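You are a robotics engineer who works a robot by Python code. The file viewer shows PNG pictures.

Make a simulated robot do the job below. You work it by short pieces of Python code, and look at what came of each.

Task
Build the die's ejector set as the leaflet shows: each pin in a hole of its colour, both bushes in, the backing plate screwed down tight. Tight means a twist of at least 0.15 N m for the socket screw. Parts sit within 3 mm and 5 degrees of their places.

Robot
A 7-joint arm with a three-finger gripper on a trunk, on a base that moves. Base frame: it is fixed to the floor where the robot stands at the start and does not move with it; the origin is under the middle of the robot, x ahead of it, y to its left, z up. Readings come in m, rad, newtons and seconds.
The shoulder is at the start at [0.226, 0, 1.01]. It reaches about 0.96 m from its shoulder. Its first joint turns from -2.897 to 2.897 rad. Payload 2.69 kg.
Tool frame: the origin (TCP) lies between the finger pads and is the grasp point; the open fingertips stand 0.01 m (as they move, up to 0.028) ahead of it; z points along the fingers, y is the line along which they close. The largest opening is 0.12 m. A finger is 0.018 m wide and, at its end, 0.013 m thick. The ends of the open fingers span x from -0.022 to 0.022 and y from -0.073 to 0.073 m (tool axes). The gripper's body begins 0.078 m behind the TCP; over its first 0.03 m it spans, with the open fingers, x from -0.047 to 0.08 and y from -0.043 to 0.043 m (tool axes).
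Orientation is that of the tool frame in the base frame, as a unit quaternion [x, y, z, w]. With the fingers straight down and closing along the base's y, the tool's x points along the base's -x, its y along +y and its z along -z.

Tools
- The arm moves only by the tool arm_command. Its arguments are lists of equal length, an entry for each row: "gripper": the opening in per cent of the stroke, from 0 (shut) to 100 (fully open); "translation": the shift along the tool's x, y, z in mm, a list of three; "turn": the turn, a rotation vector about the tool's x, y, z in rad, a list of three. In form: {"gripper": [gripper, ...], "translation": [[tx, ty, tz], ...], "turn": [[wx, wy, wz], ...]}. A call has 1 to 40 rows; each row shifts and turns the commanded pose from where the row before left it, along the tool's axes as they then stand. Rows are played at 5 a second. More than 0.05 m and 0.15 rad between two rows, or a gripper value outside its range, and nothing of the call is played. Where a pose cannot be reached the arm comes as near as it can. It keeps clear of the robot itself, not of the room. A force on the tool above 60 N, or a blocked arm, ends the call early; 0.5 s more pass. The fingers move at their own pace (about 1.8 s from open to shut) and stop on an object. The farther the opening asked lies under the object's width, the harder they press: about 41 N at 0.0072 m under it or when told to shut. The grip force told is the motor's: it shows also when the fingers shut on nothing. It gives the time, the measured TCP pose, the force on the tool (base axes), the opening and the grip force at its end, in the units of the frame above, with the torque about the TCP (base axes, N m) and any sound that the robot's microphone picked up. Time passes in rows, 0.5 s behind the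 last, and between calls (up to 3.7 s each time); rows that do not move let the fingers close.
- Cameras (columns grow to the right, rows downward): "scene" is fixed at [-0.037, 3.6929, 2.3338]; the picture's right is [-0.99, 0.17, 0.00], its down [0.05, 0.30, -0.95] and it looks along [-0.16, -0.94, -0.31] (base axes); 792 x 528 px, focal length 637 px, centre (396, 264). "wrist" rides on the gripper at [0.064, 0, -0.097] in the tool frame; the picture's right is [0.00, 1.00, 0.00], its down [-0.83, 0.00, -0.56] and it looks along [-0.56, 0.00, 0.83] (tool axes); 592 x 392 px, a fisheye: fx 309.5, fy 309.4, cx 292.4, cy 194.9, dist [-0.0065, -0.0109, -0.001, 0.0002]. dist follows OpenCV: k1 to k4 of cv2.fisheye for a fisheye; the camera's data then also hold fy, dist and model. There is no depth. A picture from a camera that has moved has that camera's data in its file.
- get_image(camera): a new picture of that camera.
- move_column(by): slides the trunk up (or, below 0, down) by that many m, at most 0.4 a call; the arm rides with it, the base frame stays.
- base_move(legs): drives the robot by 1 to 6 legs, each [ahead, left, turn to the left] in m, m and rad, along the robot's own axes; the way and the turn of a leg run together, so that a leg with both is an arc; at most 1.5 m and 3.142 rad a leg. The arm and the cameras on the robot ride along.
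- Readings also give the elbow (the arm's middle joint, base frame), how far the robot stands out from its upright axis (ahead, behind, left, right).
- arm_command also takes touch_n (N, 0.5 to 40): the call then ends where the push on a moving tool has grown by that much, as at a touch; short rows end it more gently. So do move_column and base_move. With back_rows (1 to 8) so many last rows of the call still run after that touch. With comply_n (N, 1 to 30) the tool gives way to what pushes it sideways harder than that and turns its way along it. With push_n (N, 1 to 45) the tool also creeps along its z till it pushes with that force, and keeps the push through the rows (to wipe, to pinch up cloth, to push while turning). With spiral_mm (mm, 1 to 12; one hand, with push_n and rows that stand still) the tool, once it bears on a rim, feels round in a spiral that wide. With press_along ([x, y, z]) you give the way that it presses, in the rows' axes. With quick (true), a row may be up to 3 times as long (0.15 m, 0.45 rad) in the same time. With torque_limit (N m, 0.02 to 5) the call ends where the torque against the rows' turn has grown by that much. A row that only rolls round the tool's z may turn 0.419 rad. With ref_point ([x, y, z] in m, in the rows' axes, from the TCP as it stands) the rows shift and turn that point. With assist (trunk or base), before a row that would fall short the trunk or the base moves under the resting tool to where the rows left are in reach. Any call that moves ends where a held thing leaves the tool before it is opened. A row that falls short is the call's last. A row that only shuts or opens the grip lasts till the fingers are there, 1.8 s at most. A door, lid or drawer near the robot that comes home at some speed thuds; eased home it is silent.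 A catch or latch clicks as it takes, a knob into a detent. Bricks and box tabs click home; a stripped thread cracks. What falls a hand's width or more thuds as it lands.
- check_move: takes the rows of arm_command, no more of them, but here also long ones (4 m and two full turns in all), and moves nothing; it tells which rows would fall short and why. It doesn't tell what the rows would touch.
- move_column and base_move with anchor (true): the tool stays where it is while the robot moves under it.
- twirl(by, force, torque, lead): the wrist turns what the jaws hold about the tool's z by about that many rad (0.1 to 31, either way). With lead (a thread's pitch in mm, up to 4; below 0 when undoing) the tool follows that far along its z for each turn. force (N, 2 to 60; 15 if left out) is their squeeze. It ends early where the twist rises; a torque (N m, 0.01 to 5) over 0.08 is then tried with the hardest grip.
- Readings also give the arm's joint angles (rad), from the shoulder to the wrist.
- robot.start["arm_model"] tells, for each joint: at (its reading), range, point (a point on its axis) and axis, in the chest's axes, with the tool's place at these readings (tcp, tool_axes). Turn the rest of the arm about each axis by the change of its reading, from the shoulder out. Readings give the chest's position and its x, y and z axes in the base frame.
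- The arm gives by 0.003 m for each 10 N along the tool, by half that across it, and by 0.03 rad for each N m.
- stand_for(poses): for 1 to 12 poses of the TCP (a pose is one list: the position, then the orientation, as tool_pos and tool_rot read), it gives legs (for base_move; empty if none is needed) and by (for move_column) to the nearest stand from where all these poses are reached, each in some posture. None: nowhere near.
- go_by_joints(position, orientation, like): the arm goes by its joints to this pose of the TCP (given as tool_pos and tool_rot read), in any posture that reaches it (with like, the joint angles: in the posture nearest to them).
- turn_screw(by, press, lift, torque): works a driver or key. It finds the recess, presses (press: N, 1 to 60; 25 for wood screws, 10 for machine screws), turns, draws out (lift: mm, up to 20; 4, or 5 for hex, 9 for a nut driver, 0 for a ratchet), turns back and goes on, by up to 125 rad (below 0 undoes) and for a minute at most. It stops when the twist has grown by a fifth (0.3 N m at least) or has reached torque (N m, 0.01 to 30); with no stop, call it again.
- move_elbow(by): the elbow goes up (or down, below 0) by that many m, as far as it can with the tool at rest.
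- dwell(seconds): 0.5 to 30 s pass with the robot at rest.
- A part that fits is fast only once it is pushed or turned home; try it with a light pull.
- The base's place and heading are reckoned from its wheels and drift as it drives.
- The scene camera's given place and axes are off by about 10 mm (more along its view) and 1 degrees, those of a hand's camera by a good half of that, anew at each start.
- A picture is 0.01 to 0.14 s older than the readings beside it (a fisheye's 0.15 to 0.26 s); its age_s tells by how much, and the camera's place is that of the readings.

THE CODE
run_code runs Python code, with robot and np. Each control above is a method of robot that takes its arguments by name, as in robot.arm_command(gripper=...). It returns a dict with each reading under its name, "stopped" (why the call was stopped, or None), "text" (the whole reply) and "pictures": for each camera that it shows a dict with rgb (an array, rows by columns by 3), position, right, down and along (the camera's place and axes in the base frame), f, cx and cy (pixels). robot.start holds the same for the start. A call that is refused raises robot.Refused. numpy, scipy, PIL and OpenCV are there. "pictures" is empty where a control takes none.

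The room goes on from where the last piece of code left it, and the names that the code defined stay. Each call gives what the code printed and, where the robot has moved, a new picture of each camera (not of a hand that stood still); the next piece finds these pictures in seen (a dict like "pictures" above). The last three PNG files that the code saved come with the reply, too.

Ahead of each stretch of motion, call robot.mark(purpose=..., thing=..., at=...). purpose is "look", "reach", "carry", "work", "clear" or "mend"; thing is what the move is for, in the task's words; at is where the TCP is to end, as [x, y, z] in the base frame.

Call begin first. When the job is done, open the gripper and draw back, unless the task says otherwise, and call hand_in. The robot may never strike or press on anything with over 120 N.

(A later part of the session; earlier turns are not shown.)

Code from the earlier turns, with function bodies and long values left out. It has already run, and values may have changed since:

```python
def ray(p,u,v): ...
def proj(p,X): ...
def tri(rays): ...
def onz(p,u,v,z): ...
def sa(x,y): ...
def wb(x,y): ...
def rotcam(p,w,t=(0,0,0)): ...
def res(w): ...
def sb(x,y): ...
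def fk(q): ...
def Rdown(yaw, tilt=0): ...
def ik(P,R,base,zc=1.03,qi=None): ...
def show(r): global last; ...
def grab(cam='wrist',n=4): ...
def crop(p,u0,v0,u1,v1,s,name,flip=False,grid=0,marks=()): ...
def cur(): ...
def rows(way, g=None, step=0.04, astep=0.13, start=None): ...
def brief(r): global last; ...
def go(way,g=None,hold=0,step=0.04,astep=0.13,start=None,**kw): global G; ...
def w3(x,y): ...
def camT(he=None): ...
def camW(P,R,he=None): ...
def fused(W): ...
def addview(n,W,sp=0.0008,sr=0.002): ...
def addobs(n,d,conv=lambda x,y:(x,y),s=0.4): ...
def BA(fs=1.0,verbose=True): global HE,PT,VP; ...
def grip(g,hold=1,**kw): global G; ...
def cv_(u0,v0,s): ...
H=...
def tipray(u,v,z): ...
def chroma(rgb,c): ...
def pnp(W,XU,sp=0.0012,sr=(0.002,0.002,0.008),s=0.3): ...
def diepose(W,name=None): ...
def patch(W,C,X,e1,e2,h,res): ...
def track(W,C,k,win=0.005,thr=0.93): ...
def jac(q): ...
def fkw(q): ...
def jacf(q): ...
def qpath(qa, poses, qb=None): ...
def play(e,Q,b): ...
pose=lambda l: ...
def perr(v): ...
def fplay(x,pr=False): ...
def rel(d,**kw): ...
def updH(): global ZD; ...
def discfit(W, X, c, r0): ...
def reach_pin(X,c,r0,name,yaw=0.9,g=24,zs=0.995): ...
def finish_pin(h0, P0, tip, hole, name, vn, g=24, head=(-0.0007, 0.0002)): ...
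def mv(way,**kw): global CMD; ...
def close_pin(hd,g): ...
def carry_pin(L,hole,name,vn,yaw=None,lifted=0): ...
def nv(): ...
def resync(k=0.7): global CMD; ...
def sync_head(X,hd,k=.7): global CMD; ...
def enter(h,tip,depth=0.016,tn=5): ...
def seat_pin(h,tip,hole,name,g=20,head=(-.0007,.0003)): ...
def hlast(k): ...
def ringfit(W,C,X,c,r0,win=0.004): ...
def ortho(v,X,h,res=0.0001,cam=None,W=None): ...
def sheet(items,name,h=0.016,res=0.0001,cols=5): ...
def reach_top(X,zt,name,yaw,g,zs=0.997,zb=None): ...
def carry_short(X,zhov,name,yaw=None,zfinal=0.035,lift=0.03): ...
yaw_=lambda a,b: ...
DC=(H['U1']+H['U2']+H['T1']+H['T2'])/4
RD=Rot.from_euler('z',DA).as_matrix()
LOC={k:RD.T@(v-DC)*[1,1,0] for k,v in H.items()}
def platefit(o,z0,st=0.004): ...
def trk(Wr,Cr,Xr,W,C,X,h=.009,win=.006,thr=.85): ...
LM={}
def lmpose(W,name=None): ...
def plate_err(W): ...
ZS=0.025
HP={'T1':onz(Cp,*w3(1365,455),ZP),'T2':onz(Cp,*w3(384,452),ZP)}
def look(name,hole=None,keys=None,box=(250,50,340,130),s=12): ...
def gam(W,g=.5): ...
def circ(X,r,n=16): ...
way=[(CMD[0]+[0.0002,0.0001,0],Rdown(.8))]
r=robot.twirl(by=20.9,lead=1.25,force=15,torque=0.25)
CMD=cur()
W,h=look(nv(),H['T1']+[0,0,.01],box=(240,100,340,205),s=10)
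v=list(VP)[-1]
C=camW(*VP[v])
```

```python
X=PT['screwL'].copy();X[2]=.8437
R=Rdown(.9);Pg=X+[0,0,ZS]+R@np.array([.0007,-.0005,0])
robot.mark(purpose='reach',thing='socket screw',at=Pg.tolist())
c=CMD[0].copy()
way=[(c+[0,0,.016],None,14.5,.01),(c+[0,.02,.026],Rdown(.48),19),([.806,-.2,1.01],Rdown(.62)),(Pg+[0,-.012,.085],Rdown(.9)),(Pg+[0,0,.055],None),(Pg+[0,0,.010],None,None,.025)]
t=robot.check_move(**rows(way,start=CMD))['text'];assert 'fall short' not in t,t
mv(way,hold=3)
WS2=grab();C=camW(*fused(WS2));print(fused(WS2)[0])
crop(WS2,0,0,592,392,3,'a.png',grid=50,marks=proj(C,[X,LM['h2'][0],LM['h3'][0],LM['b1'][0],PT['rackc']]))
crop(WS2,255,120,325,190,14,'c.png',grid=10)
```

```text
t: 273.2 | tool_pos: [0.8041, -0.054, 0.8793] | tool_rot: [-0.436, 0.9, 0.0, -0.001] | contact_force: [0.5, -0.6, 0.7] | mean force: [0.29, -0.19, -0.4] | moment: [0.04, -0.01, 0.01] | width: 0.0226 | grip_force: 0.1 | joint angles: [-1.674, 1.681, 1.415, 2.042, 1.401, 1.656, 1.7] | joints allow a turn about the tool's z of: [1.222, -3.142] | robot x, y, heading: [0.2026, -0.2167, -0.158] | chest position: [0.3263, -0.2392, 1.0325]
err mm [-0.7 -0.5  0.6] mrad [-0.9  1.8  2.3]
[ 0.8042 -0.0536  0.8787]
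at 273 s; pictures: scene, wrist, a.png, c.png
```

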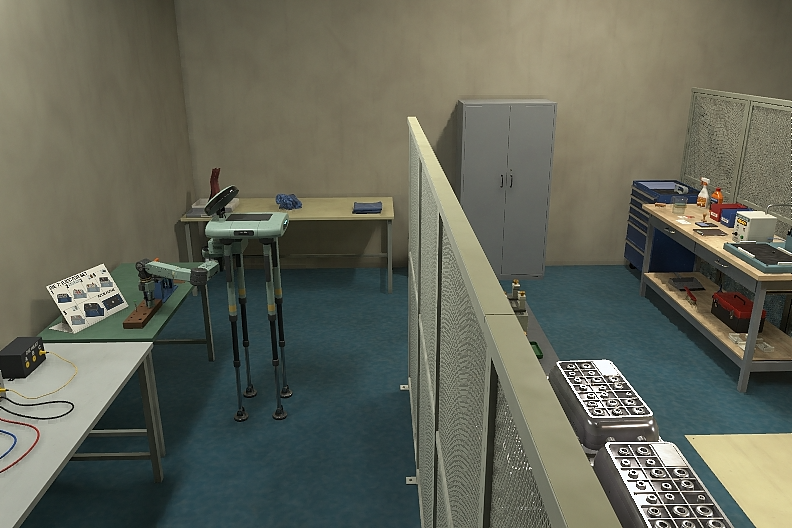

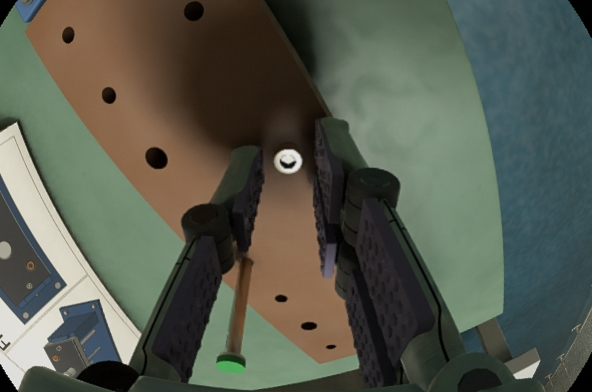

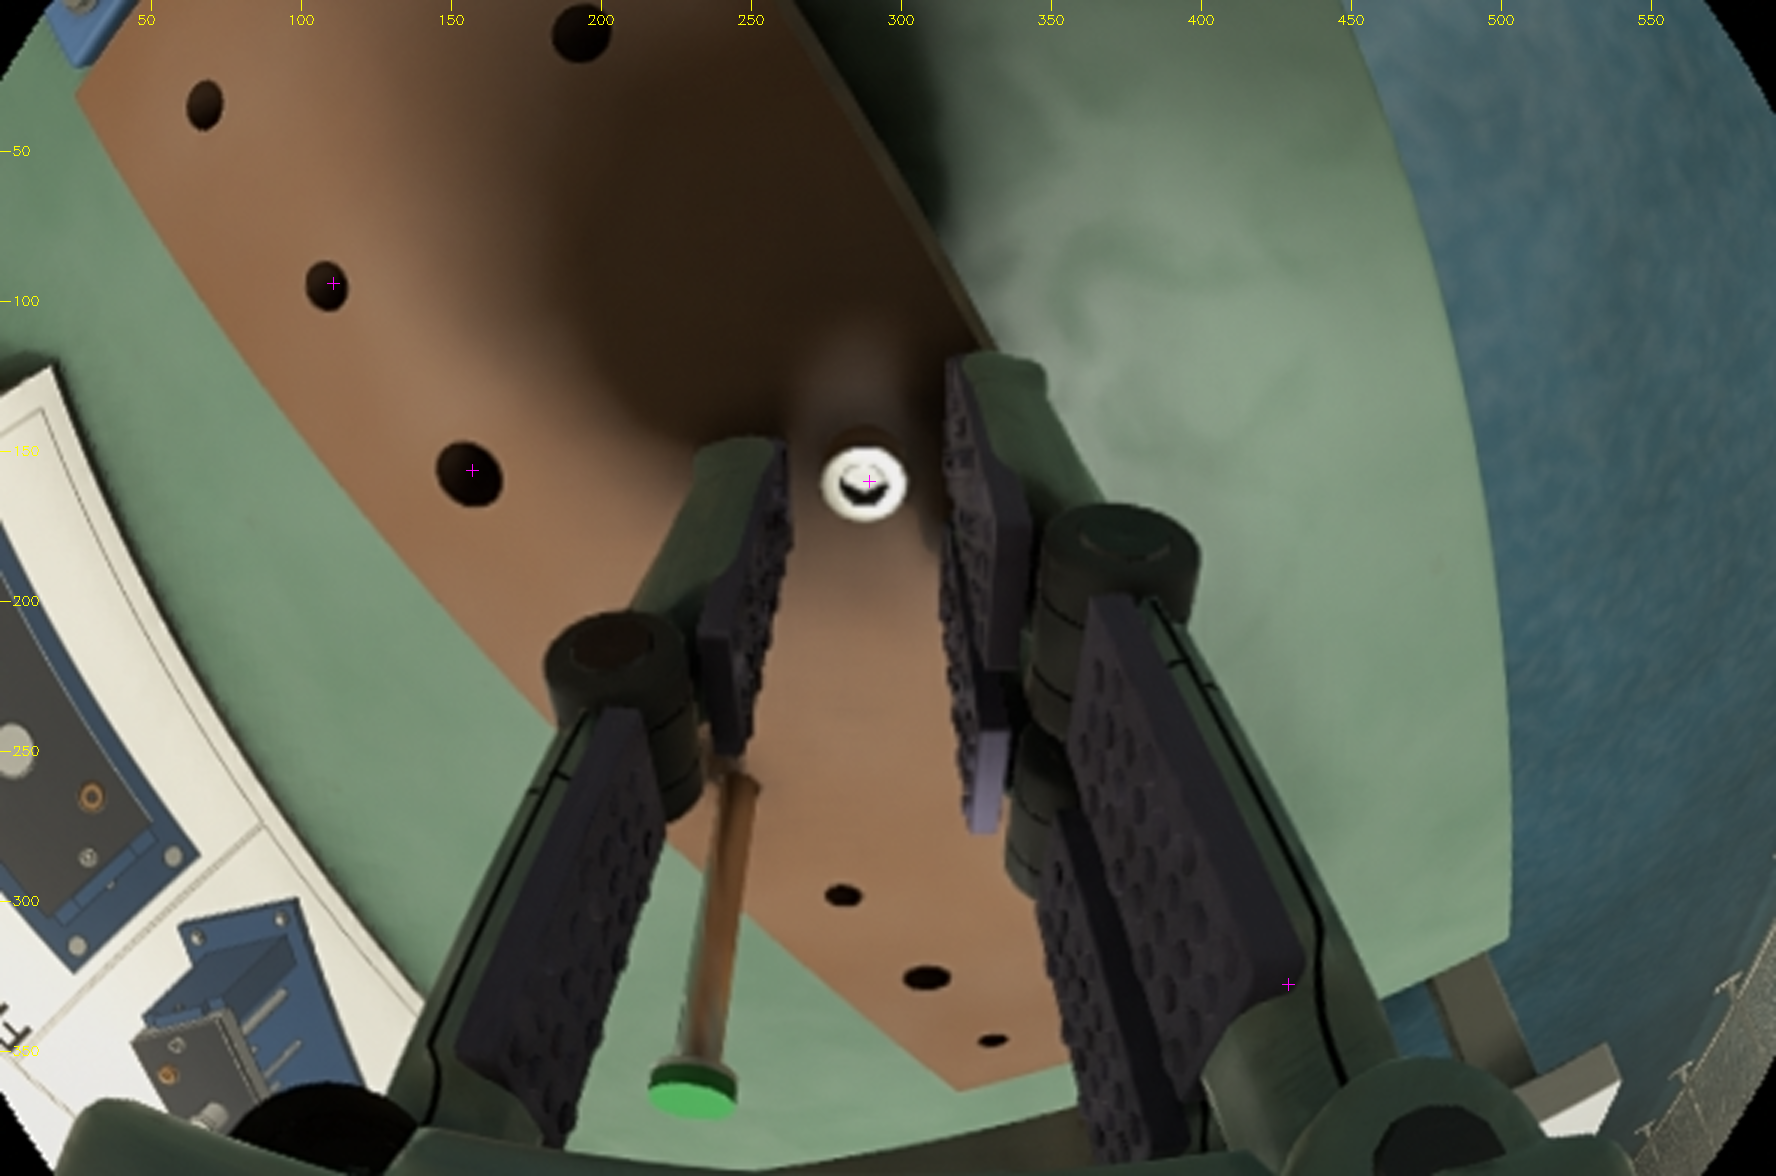

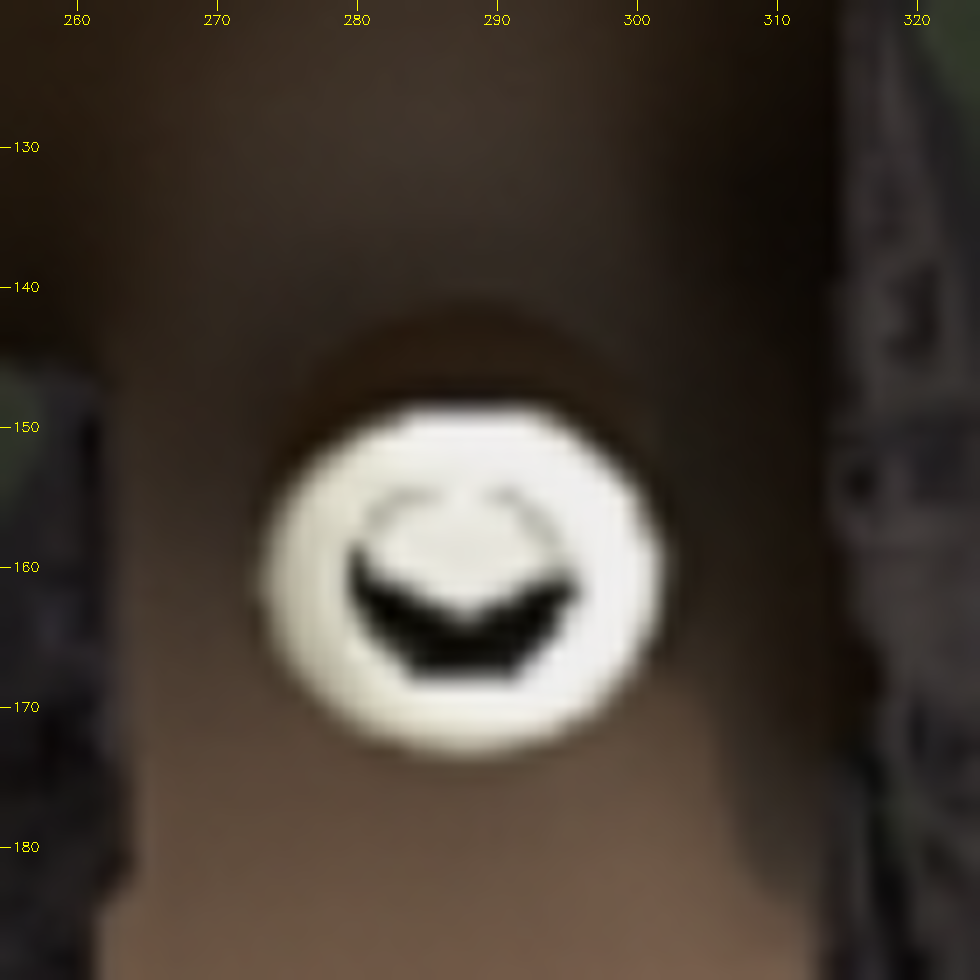

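```python
o=dict(B=(173,856),C=(77,945),r1=(91,796),s2=(88,857),tab=(1510,938),green=(692,1099))
XU=[(PT[k],w3(*v)) for k,v in o.items()]+[(np.r_[PT[k][:2],.8358],w3(*v)) for k,v in dict(redR=(205,105),blueR=(327,286),yelR=(469,474),blueL=(843,895),redL=(992,1040),screwR=(581,33)).items()]+[(X,(287.6,160.9))]
P,R=pnp(WS2,XU,.0008,(.002,.002,.003),.5);print(P)
zr=P[2]-.8358;hd=tipray(287.6,161,zr-.008);print(zr,hd)
CMD=(P*.6+CMD[0]*.4,CMD[1])
rel([hd[0]+.0008,hd[1]-.0006,zr-.0328],step=.005,hold=3)
W=grab();crop(W,255,130,325,200,14,'c.png',grid=10,marks=proj(camT(),[[-.0008,.0006,.0248]]));print(fused(W)[0])
e=H['T2']+[0,0,.01+.054]
for y2 in(2.0,2.3):
    w=[(CMD[0]+[0,0,.075],None),([.797,-.19,1.045],Rdown(1.2)),([.786,-.42,1.075],Rdown(y2)),(e+[0,0,.05],None),(e,None),(e-[0,0,.018],None),(e-[0,0,.018],Rdown(y2-1.5))]
    print(y2,robot.check_move(**rows(w,start=CMD,step=.1,astep=.3))['text'])
```

```text
pnp 13 [-0.8  0.2 -0.7 -0.9 -1.2 -1.7] rms 0.42
[ 0.8034 -0.0534  0.878 ]
0.042229941880827404 [-0.0014 -0.0006  0.0342]
t: 274.3 | tool_pos: [0.8045, -0.0538, 0.8695] | tool_rot: [-0.436, 0.9, 0.0, -0.001] | contact_force: [-0.7, 0.2, -1.0] | mean force: [-0.1, 0.27, -0.15] | moment: [0.03, 0.01, 0.03] | width: 0.0226 | grip_force: 0.0 | joint angles: [-1.67, 1.67, 1.435, 2.046, 1.419, 1.646, 1.698] | joints allow a turn about the tool's z of: [1.222, -3.491] | robot x, y, heading: [0.2026, -0.2167, -0.158] | chest position: [0.3262, -0.2392, 1.0325]
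err mm [-0.8 -0.   0.6] mrad [-0.9  1.8  2.3]
[ 0.8041 -0.0539  0.8687]
2.0 every row is in reach
2.3 every row is in reach
at 274 s; pictures: scene, wrist, c.png
```

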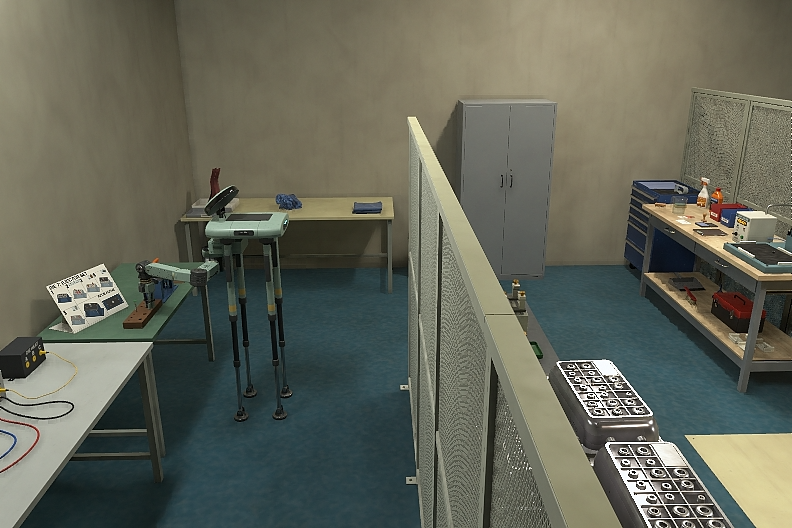

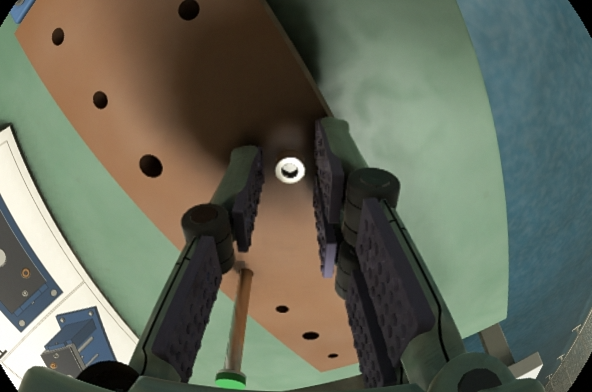

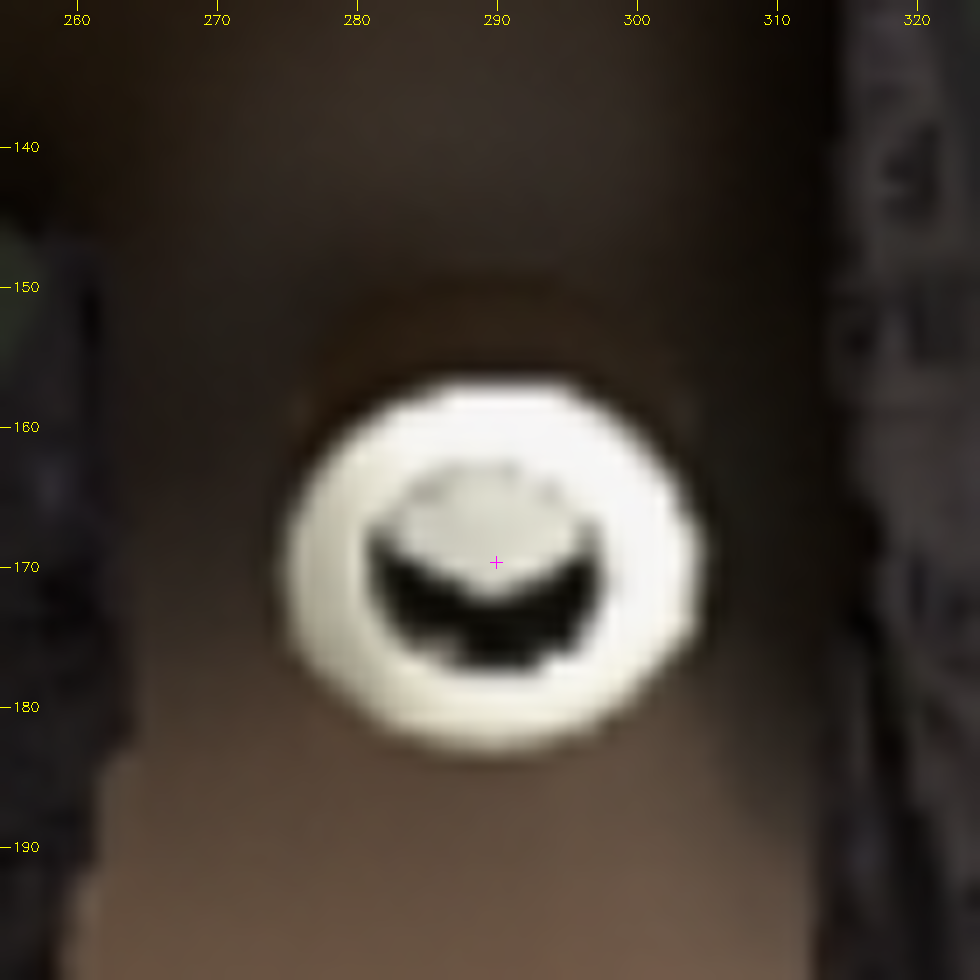

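```python
grip(3)
assert last['width']>.008 and last['grip_force']>15
Y2_=2.1;R=Rdown(Y2_);p=CMD[0].copy()
TT=H['T2']+[0,0,.01]
e=TT+[0,0,.058]+R@np.array([.0009,-.0007,0])
robot.mark(purpose='carry',thing='socket screw',at=(TT+[0,0,.039]).tolist())
way=[(p+[0,0,.028],None,None,.012),(p+[0,-.01,.075],None),([.799,-.19,1.04],Rdown(1.4)),([.793,-.30,1.076],Rdown(1.75)),([.785,-.44,1.074],R),(e+[0,.004,.035],None),(e,None,None,.02)]
t=robot.check_move(**rows(way,start=CMD))['text'];assert 'fall short' not in t,t
mv(way,hold=3)
WS3=grab();C=camW(*fused(WS3));print(fused(WS3)[0])
FE={'U1t':H['U1']+[0,0.0003,.0158],'U2t':H['U2']+[0,0,.0158],'cNR':DC+RD@LOC['cNR']+[0,0,.01],'cFR':H['cFR']+[0,0,.01],'cFL':H['cFL']+[0,0,.01],'cNL':DC+RD@LOC['cNL']+[0,0,.01],'T2':TT}
crop(gam(WS3,.75),0,0,592,392,3,'a.png',grid=50,marks=proj(C,list(FE.values())))
crop(gam(WS3),265,120,315,190,16,'c.png',grid=10,marks=proj(C,circ(TT,.0045)))
```

```text
t: 275.6 | tool_pos: [0.8064, -0.055, 0.8696] | tool_rot: [-0.436, 0.9, 0.0, -0.001] | contact_force: [0.1, 0.5, 0.6] | mean force: [-0.17, -0.02, 0.34] | moment: [-0.03, 0.0, 0.02] | width: 0.0098 | grip_force: 28.2 | joint angles: [-1.67, 1.67, 1.435, 2.044, 1.417, 1.646, 1.698] | joints allow a turn about the tool's z of: [1.222, -3.491] | robot x, y, heading: [0.2026, -0.2167, -0.158] | chest position: [0.3262, -0.2392, 1.0325]
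t: 280.1 | tool_pos: [0.7853, -0.4693, 1.0157] | tool_rot: [0.869, -0.495, -0.002, 0.0] | contact_force: [-0.7, 0.7, -0.5] | mean force: [0.41, -0.12, -0.33] | moment: [0.03, 0.03, 0.0] | width: 0.0098 | grip_force: 27.5 | joint angles: [-0.679, 1.977, 1.251, 1.906, 1.075, 1.716, -0.449] | joints allow a turn about the tool's z of: [3.491, -2.618] | robot x, y, heading: [0.2026, -0.2167, -0.158] | chest position: [0.3263, -0.2392, 1.0318]
err mm [ 2.3  0.3 -1.2] mrad [2.  3.5 6. ]
[ 0.7852 -0.469   1.0156]
at 280 s; pictures: scene, wrist, a.png, c.png
```

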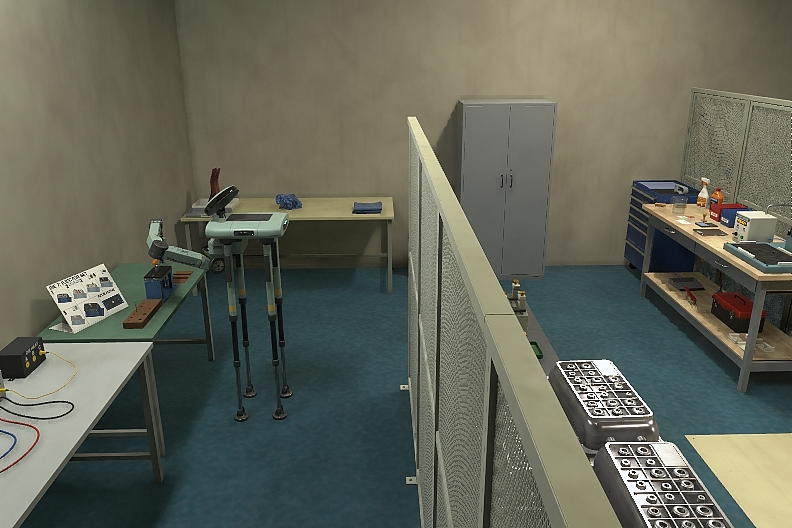

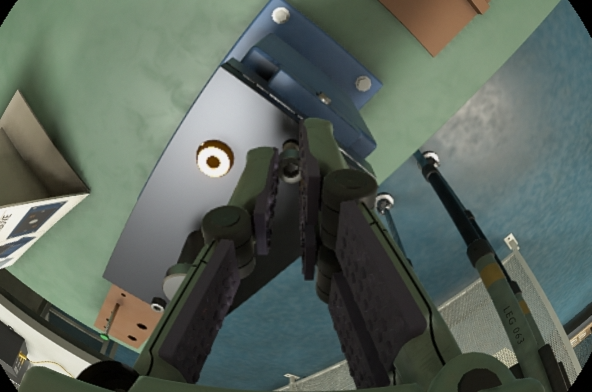

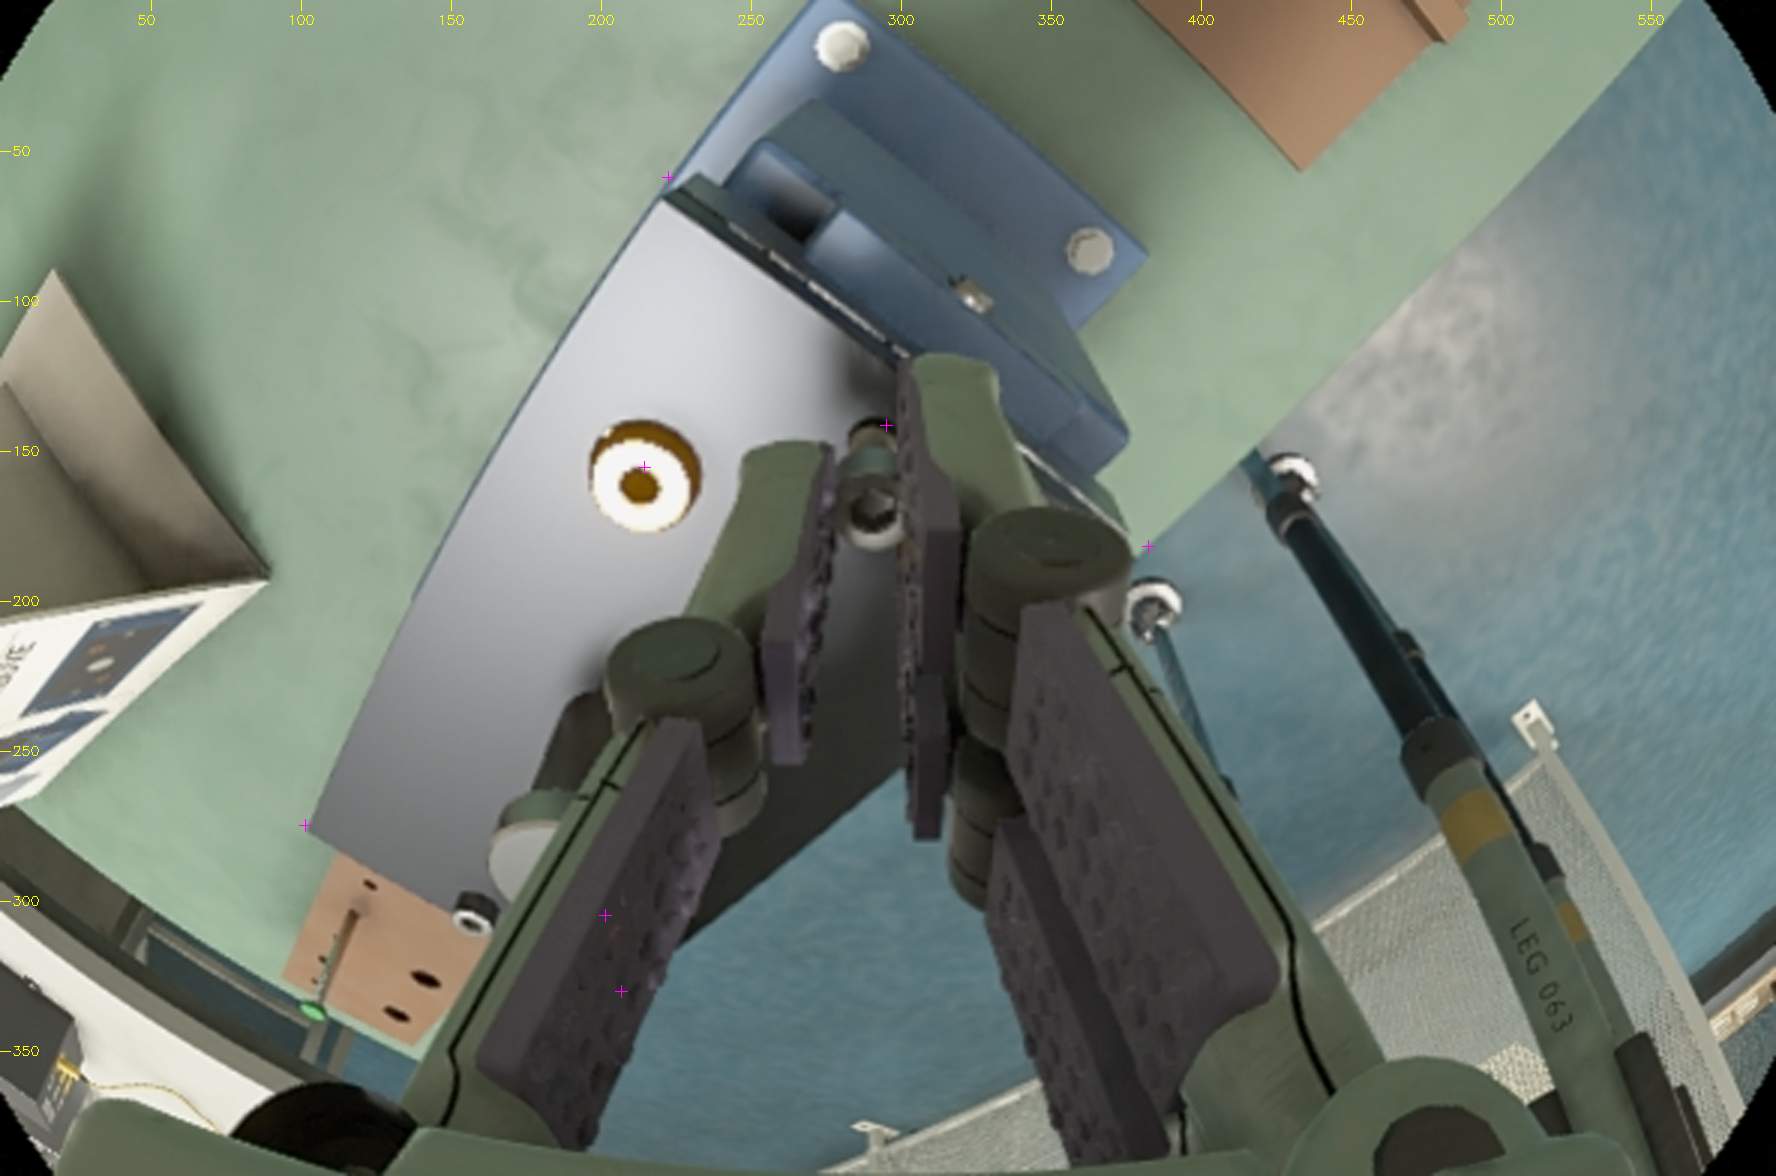

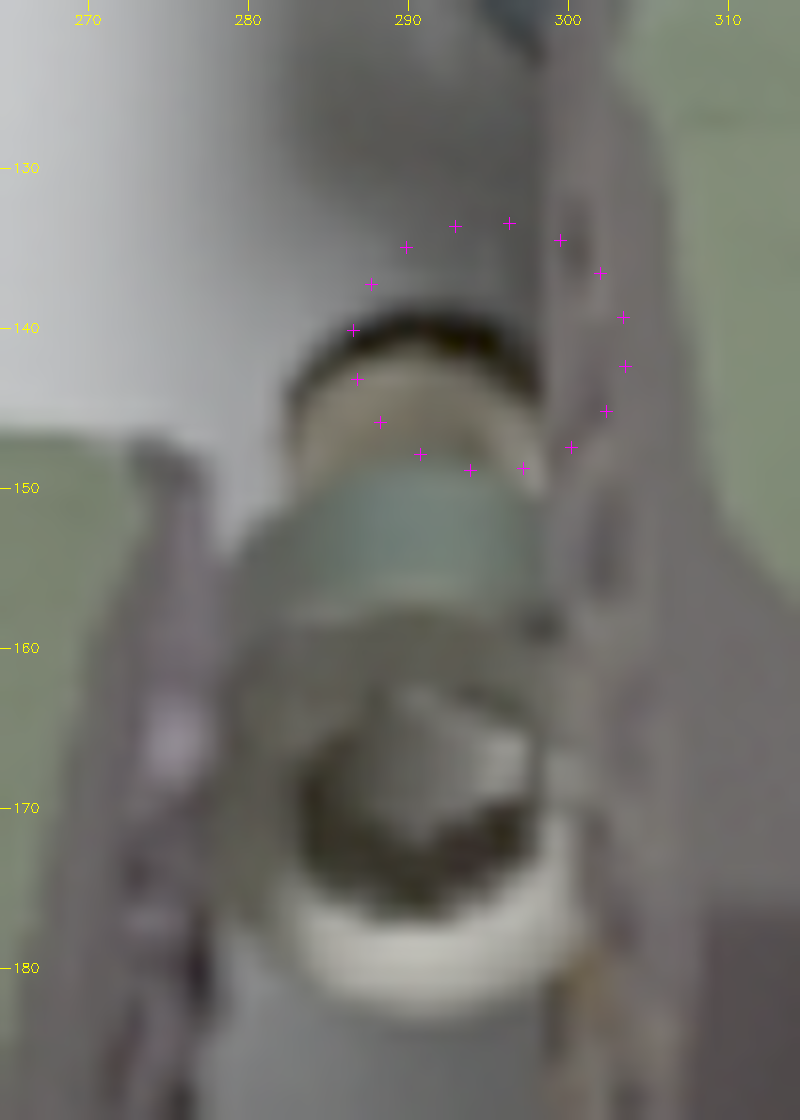

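```python
XU=[(FE['U2t'],w3(640,485)),(FE['cFR']+[0,.0008,0],w3(662,197)),(FE['cFL']+[0,.0008,0],w3(307,829)),(LM['bc2'][0],w3(1149,255)),(LM['pb'][0],w3(1301,171)),(PT['green'],w3(314,1011)),(H['T1']+[0,0,.018],w3(471,922))]
P,R=pnp(WS3,XU,.002,(.002,.002,.004),.6);h=R.T@(TT-P);print(P,h)
hd=tipray(290.7,170.2,.025);hh=tipray(290.9,146.7,h[2]);print(hd,hh)
CMD=(CMD[0]+[.002,0,-.001],CMD[1]);d=hh-hd
rel([d[0]*.9,d[1]*.9,h[2]-.051],step=.006,hold=3)
W=grab();crop(gam(W),265,120,315,190,16,'c.png',grid=10,marks=proj(camT(),circ([hd[0],hd[1],.051],.0045)));print(fused(W)[0])
```

```text
pnp 7 [ 0.6 -3.2  0.2  3.2 -2.9  1.7] rms 0.54
[ 0.7858 -0.4722  1.0158] [-0.0043  0.0019  0.0569]
[-0.0012  0.0009  0.025 ] [-0.0045  0.0006  0.0569]
t: 281.2 | tool_pos: [0.7835, -0.4667, 1.0106] | tool_rot: [0.869, -0.495, -0.002, 0.0] | contact_force: [-1.2, -0.1, 0.3] | mean force: [-0.27, -0.11, -0.06] | moment: [0.01, 0.02, 0.03] | width: 0.0098 | grip_force: 27.7 | joint angles: [-0.691, 1.97, 1.255, 1.925, 1.08, 1.709, -0.452] | joints allow a turn about the tool's z of: [3.491, -2.618] | robot x, y, heading: [0.2026, -0.2167, -0.158] | chest position: [0.3262, -0.2392, 1.0318]
err mm [-0.2  0.2  0.6] mrad [2.  3.5 6. ]
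[ 0.7835 -0.4661  1.0104]
at 281 s; pictures: scene, wrist, c.png
```

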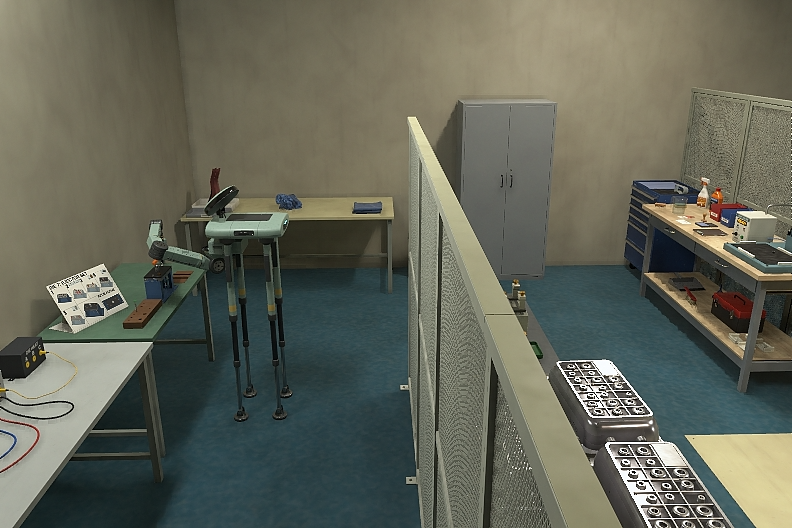

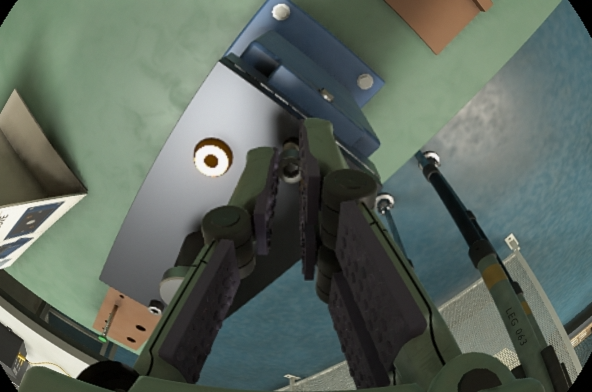

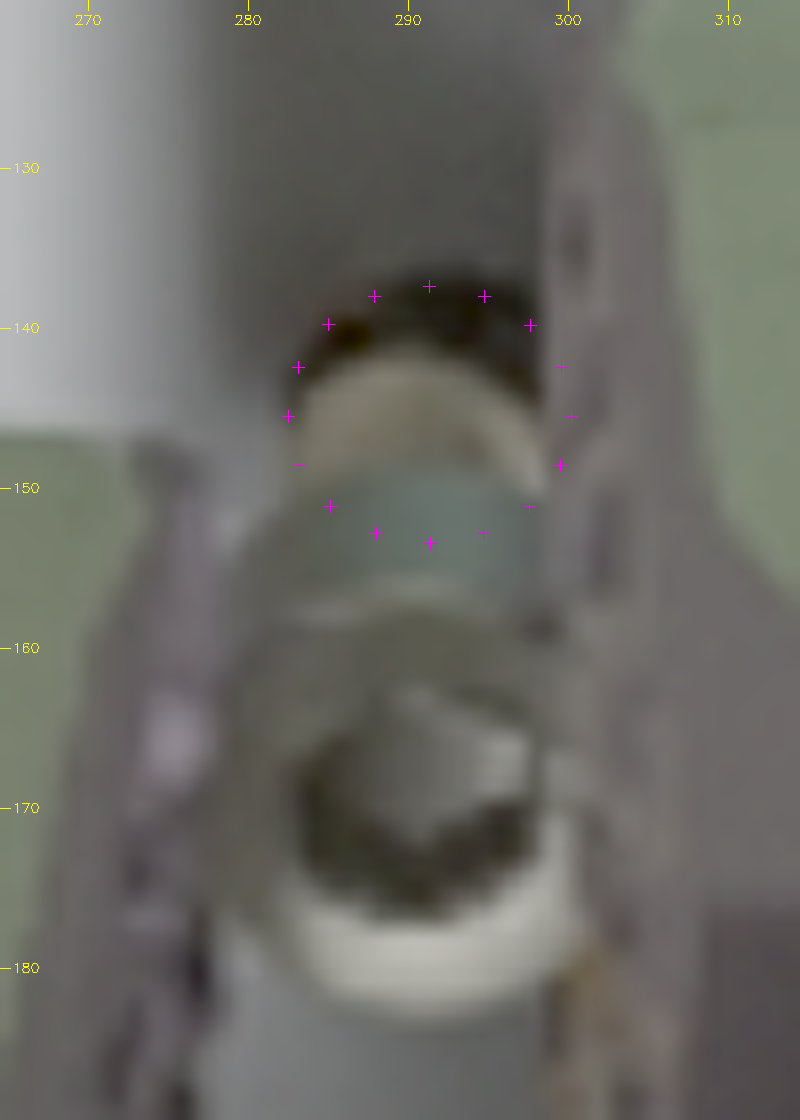

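```python
p=CMD[0]+CMD[1]@np.array([.0004,.0005,0]);z0=CMD[0][2]
r=mv([(p,None),(p+[0,0,-.016],None)],step=0.002,touch_n=4)
brief(robot.dwell(seconds=0.5))
W=grab();crop(gam(W),265,120,315,190,16,'c.png',grid=10);print(fused(W)[0],z0)
```

```text
t: 283.7 | tool_pos: [0.782, -0.4672, 0.998] | tool_rot: [0.869, -0.495, -0.003, 0.001] | contact_force: [-1.4, 0.1, 0.0] | moment: [0.03, 0.08, -0.01] | width: 0.0098 | grip_force: 27.2 | joint angles: [-0.689, 1.957, 1.276, 1.946, 1.098, 1.688, -0.461] | joints allow a turn about the tool's z of: [3.491, -2.618] | robot x, y, heading: [0.2026, -0.2167, -0.158] | chest position: [0.3262, -0.2392, 1.0318] | stopped in row 10: the force on the tool changed by as much as was asked; the commanded pose now lies on the row's line, as far along as the tool got
err mm [-1.4  0.3  0. ] mrad [1.3 6.2 6. ]
t: 284.2 | tool_pos: [0.7821, -0.4672, 0.998] | tool_rot: [0.868, -0.496, -0.003, 0.001] | contact_force: [-2.8, 1.2, 0.2] | mean force: [-1.76, 0.79, -0.15] | moment: [0.05, 0.07, -0.01] | width: 0.0098 | grip_force: 27.4 | joint angles: [-0.689, 1.957, 1.276, 1.944, 1.098, 1.688, -0.459] | robot x, y, heading: [0.2025, -0.2167, -0.158] | chest position: [0.326, -0.2392, 1.0319]
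[ 0.7821 -0.4666  0.9975] 1.0099983162367066
at 284 s; pictures: scene, wrist, c.png
```

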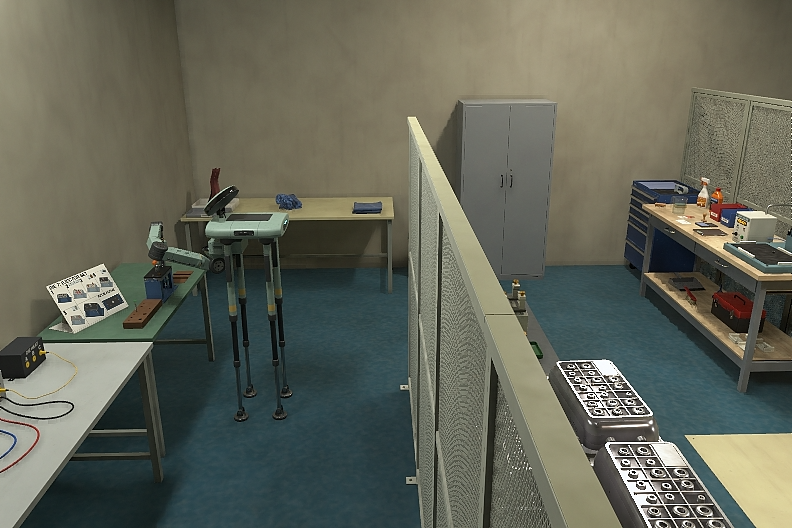

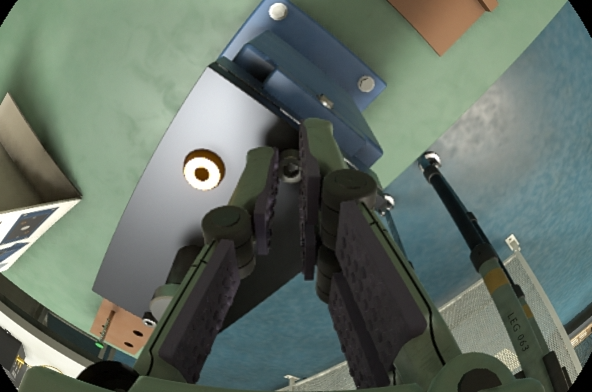

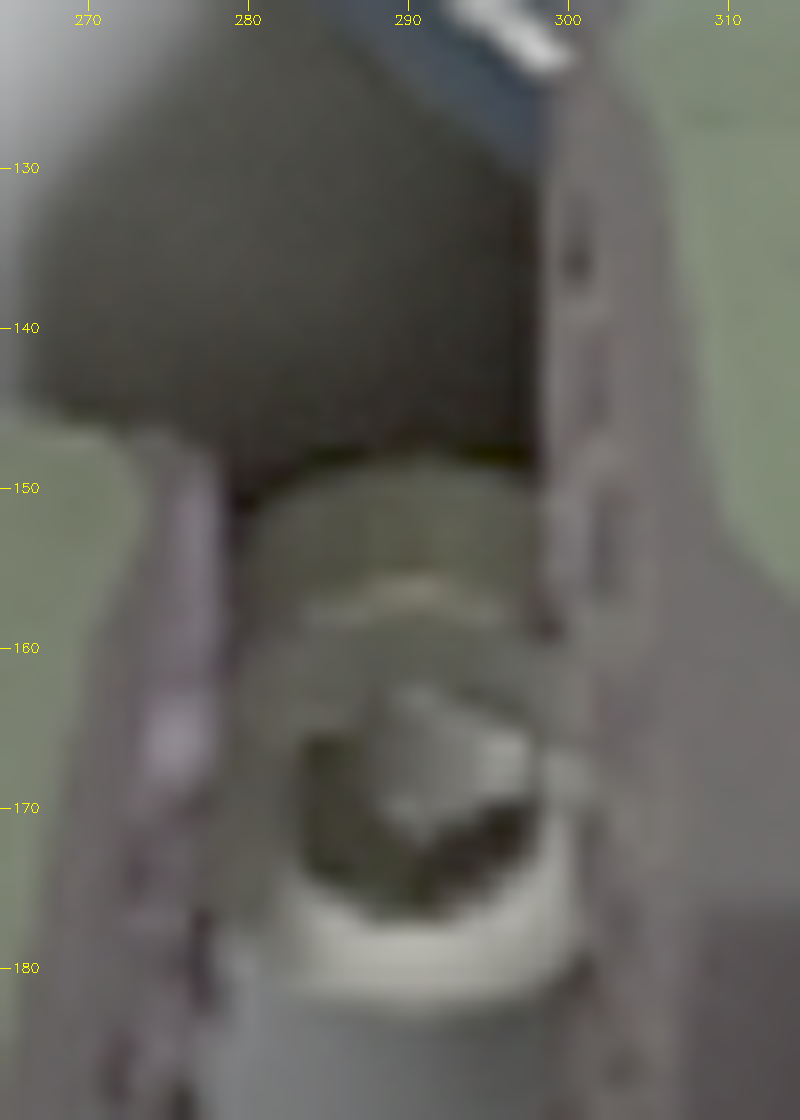

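```python
robot.mark(purpose='work',thing='socket screw',at=(TT+[0,0,.034]).tolist())
mv([(CMD[0]+[-.0003,.0001,-.001],None)],hold=2)
r=robot.twirl(by=27,lead=1.25,force=15,torque=0.25);show(r)
brief(robot.dwell(seconds=0.5));CMD=cur()
WS4=grab();C=camW(*fused(WS4));print(fused(WS4)[0])
crop(gam(WS4,.75),0,0,592,392,3,'a.png',grid=50,marks=proj(C,list(FE.values())))
crop(gam(WS4,.6),265,130,315,190,18,'c.png',grid=10)
```

```text
t: 284.9 | tool_pos: [0.7821, -0.4672, 0.998] | tool_rot: [0.868, -0.496, -0.003, 0.001] | contact_force: [-4.0, 1.2, 2.2] | mean force: [-2.62, 1.18, 2.43] | moment: [0.02, 0.09, -0.04] | width: 0.0098 | grip_force: 27.9 | joint angles: [-0.689, 1.957, 1.276, 1.944, 1.098, 1.688, -0.459] | joints allow a turn about the tool's z of: [3.491, -2.618] | robot x, y, heading: [0.2025, -0.2167, -0.158] | chest position: [0.3259, -0.2391, 1.0319]
err mm [-1.   0.2  1. ] mrad [1.3 6.2 3.3]
t: 343.8
tool_pos: [0.7827, -0.4672, 0.993]
tool_rot: [0.781, -0.625, -0.007, -0.001]
contact_force: [0.1, -0.1, 0.2]
mean force: [-0.41, 0.1, 0.1]
moment: [0.0, 0.03, 0.02]
width: 0.0163
grip_force: 0.2
joint angles: [-0.695, 1.986, 1.307, 1.946, 1.079, 1.656, -0.134]
elbow: [0.726, -0.118, 1.1818]
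trunk travel left (down, up): [-0.608, 0.005]
robot x, y, heading: [0.2026, -0.2167, -0.158]
stands out: [0.663, 0.306, 0.306, 0.306]
chest position: [0.3262, -0.2392, 1.0318]
chest axes: [[0.9878, -0.1558, 0.0], [0.1558, 0.9878, 0.0], [0.0, 0.0, 1.0]]
fingers rolled: 25.429
strokes: 11
stopped: the twist at the wrist rose to the torque asked for
t: 344.3 | tool_pos: [0.7826, -0.4672, 0.993] | tool_rot: [0.781, -0.625, -0.007, -0.001] | contact_force: [0.4, 0.9, 0.5] | mean force: [-0.06, 0.13, 0.01] | moment: [0.0, -0.01, -0.02] | width: 0.0163 | grip_force: 0.1 | joint angles: [-0.695, 1.988, 1.307, 1.946, 1.079, 1.656, -0.134] | robot x, y, heading: [0.2026, -0.2167, -0.158] | chest position: [0.3262, -0.2392, 1.0319]
[ 0.7828 -0.4662  0.9921]
at 344 s; pictures: scene, wrist, a.png, c.png
```

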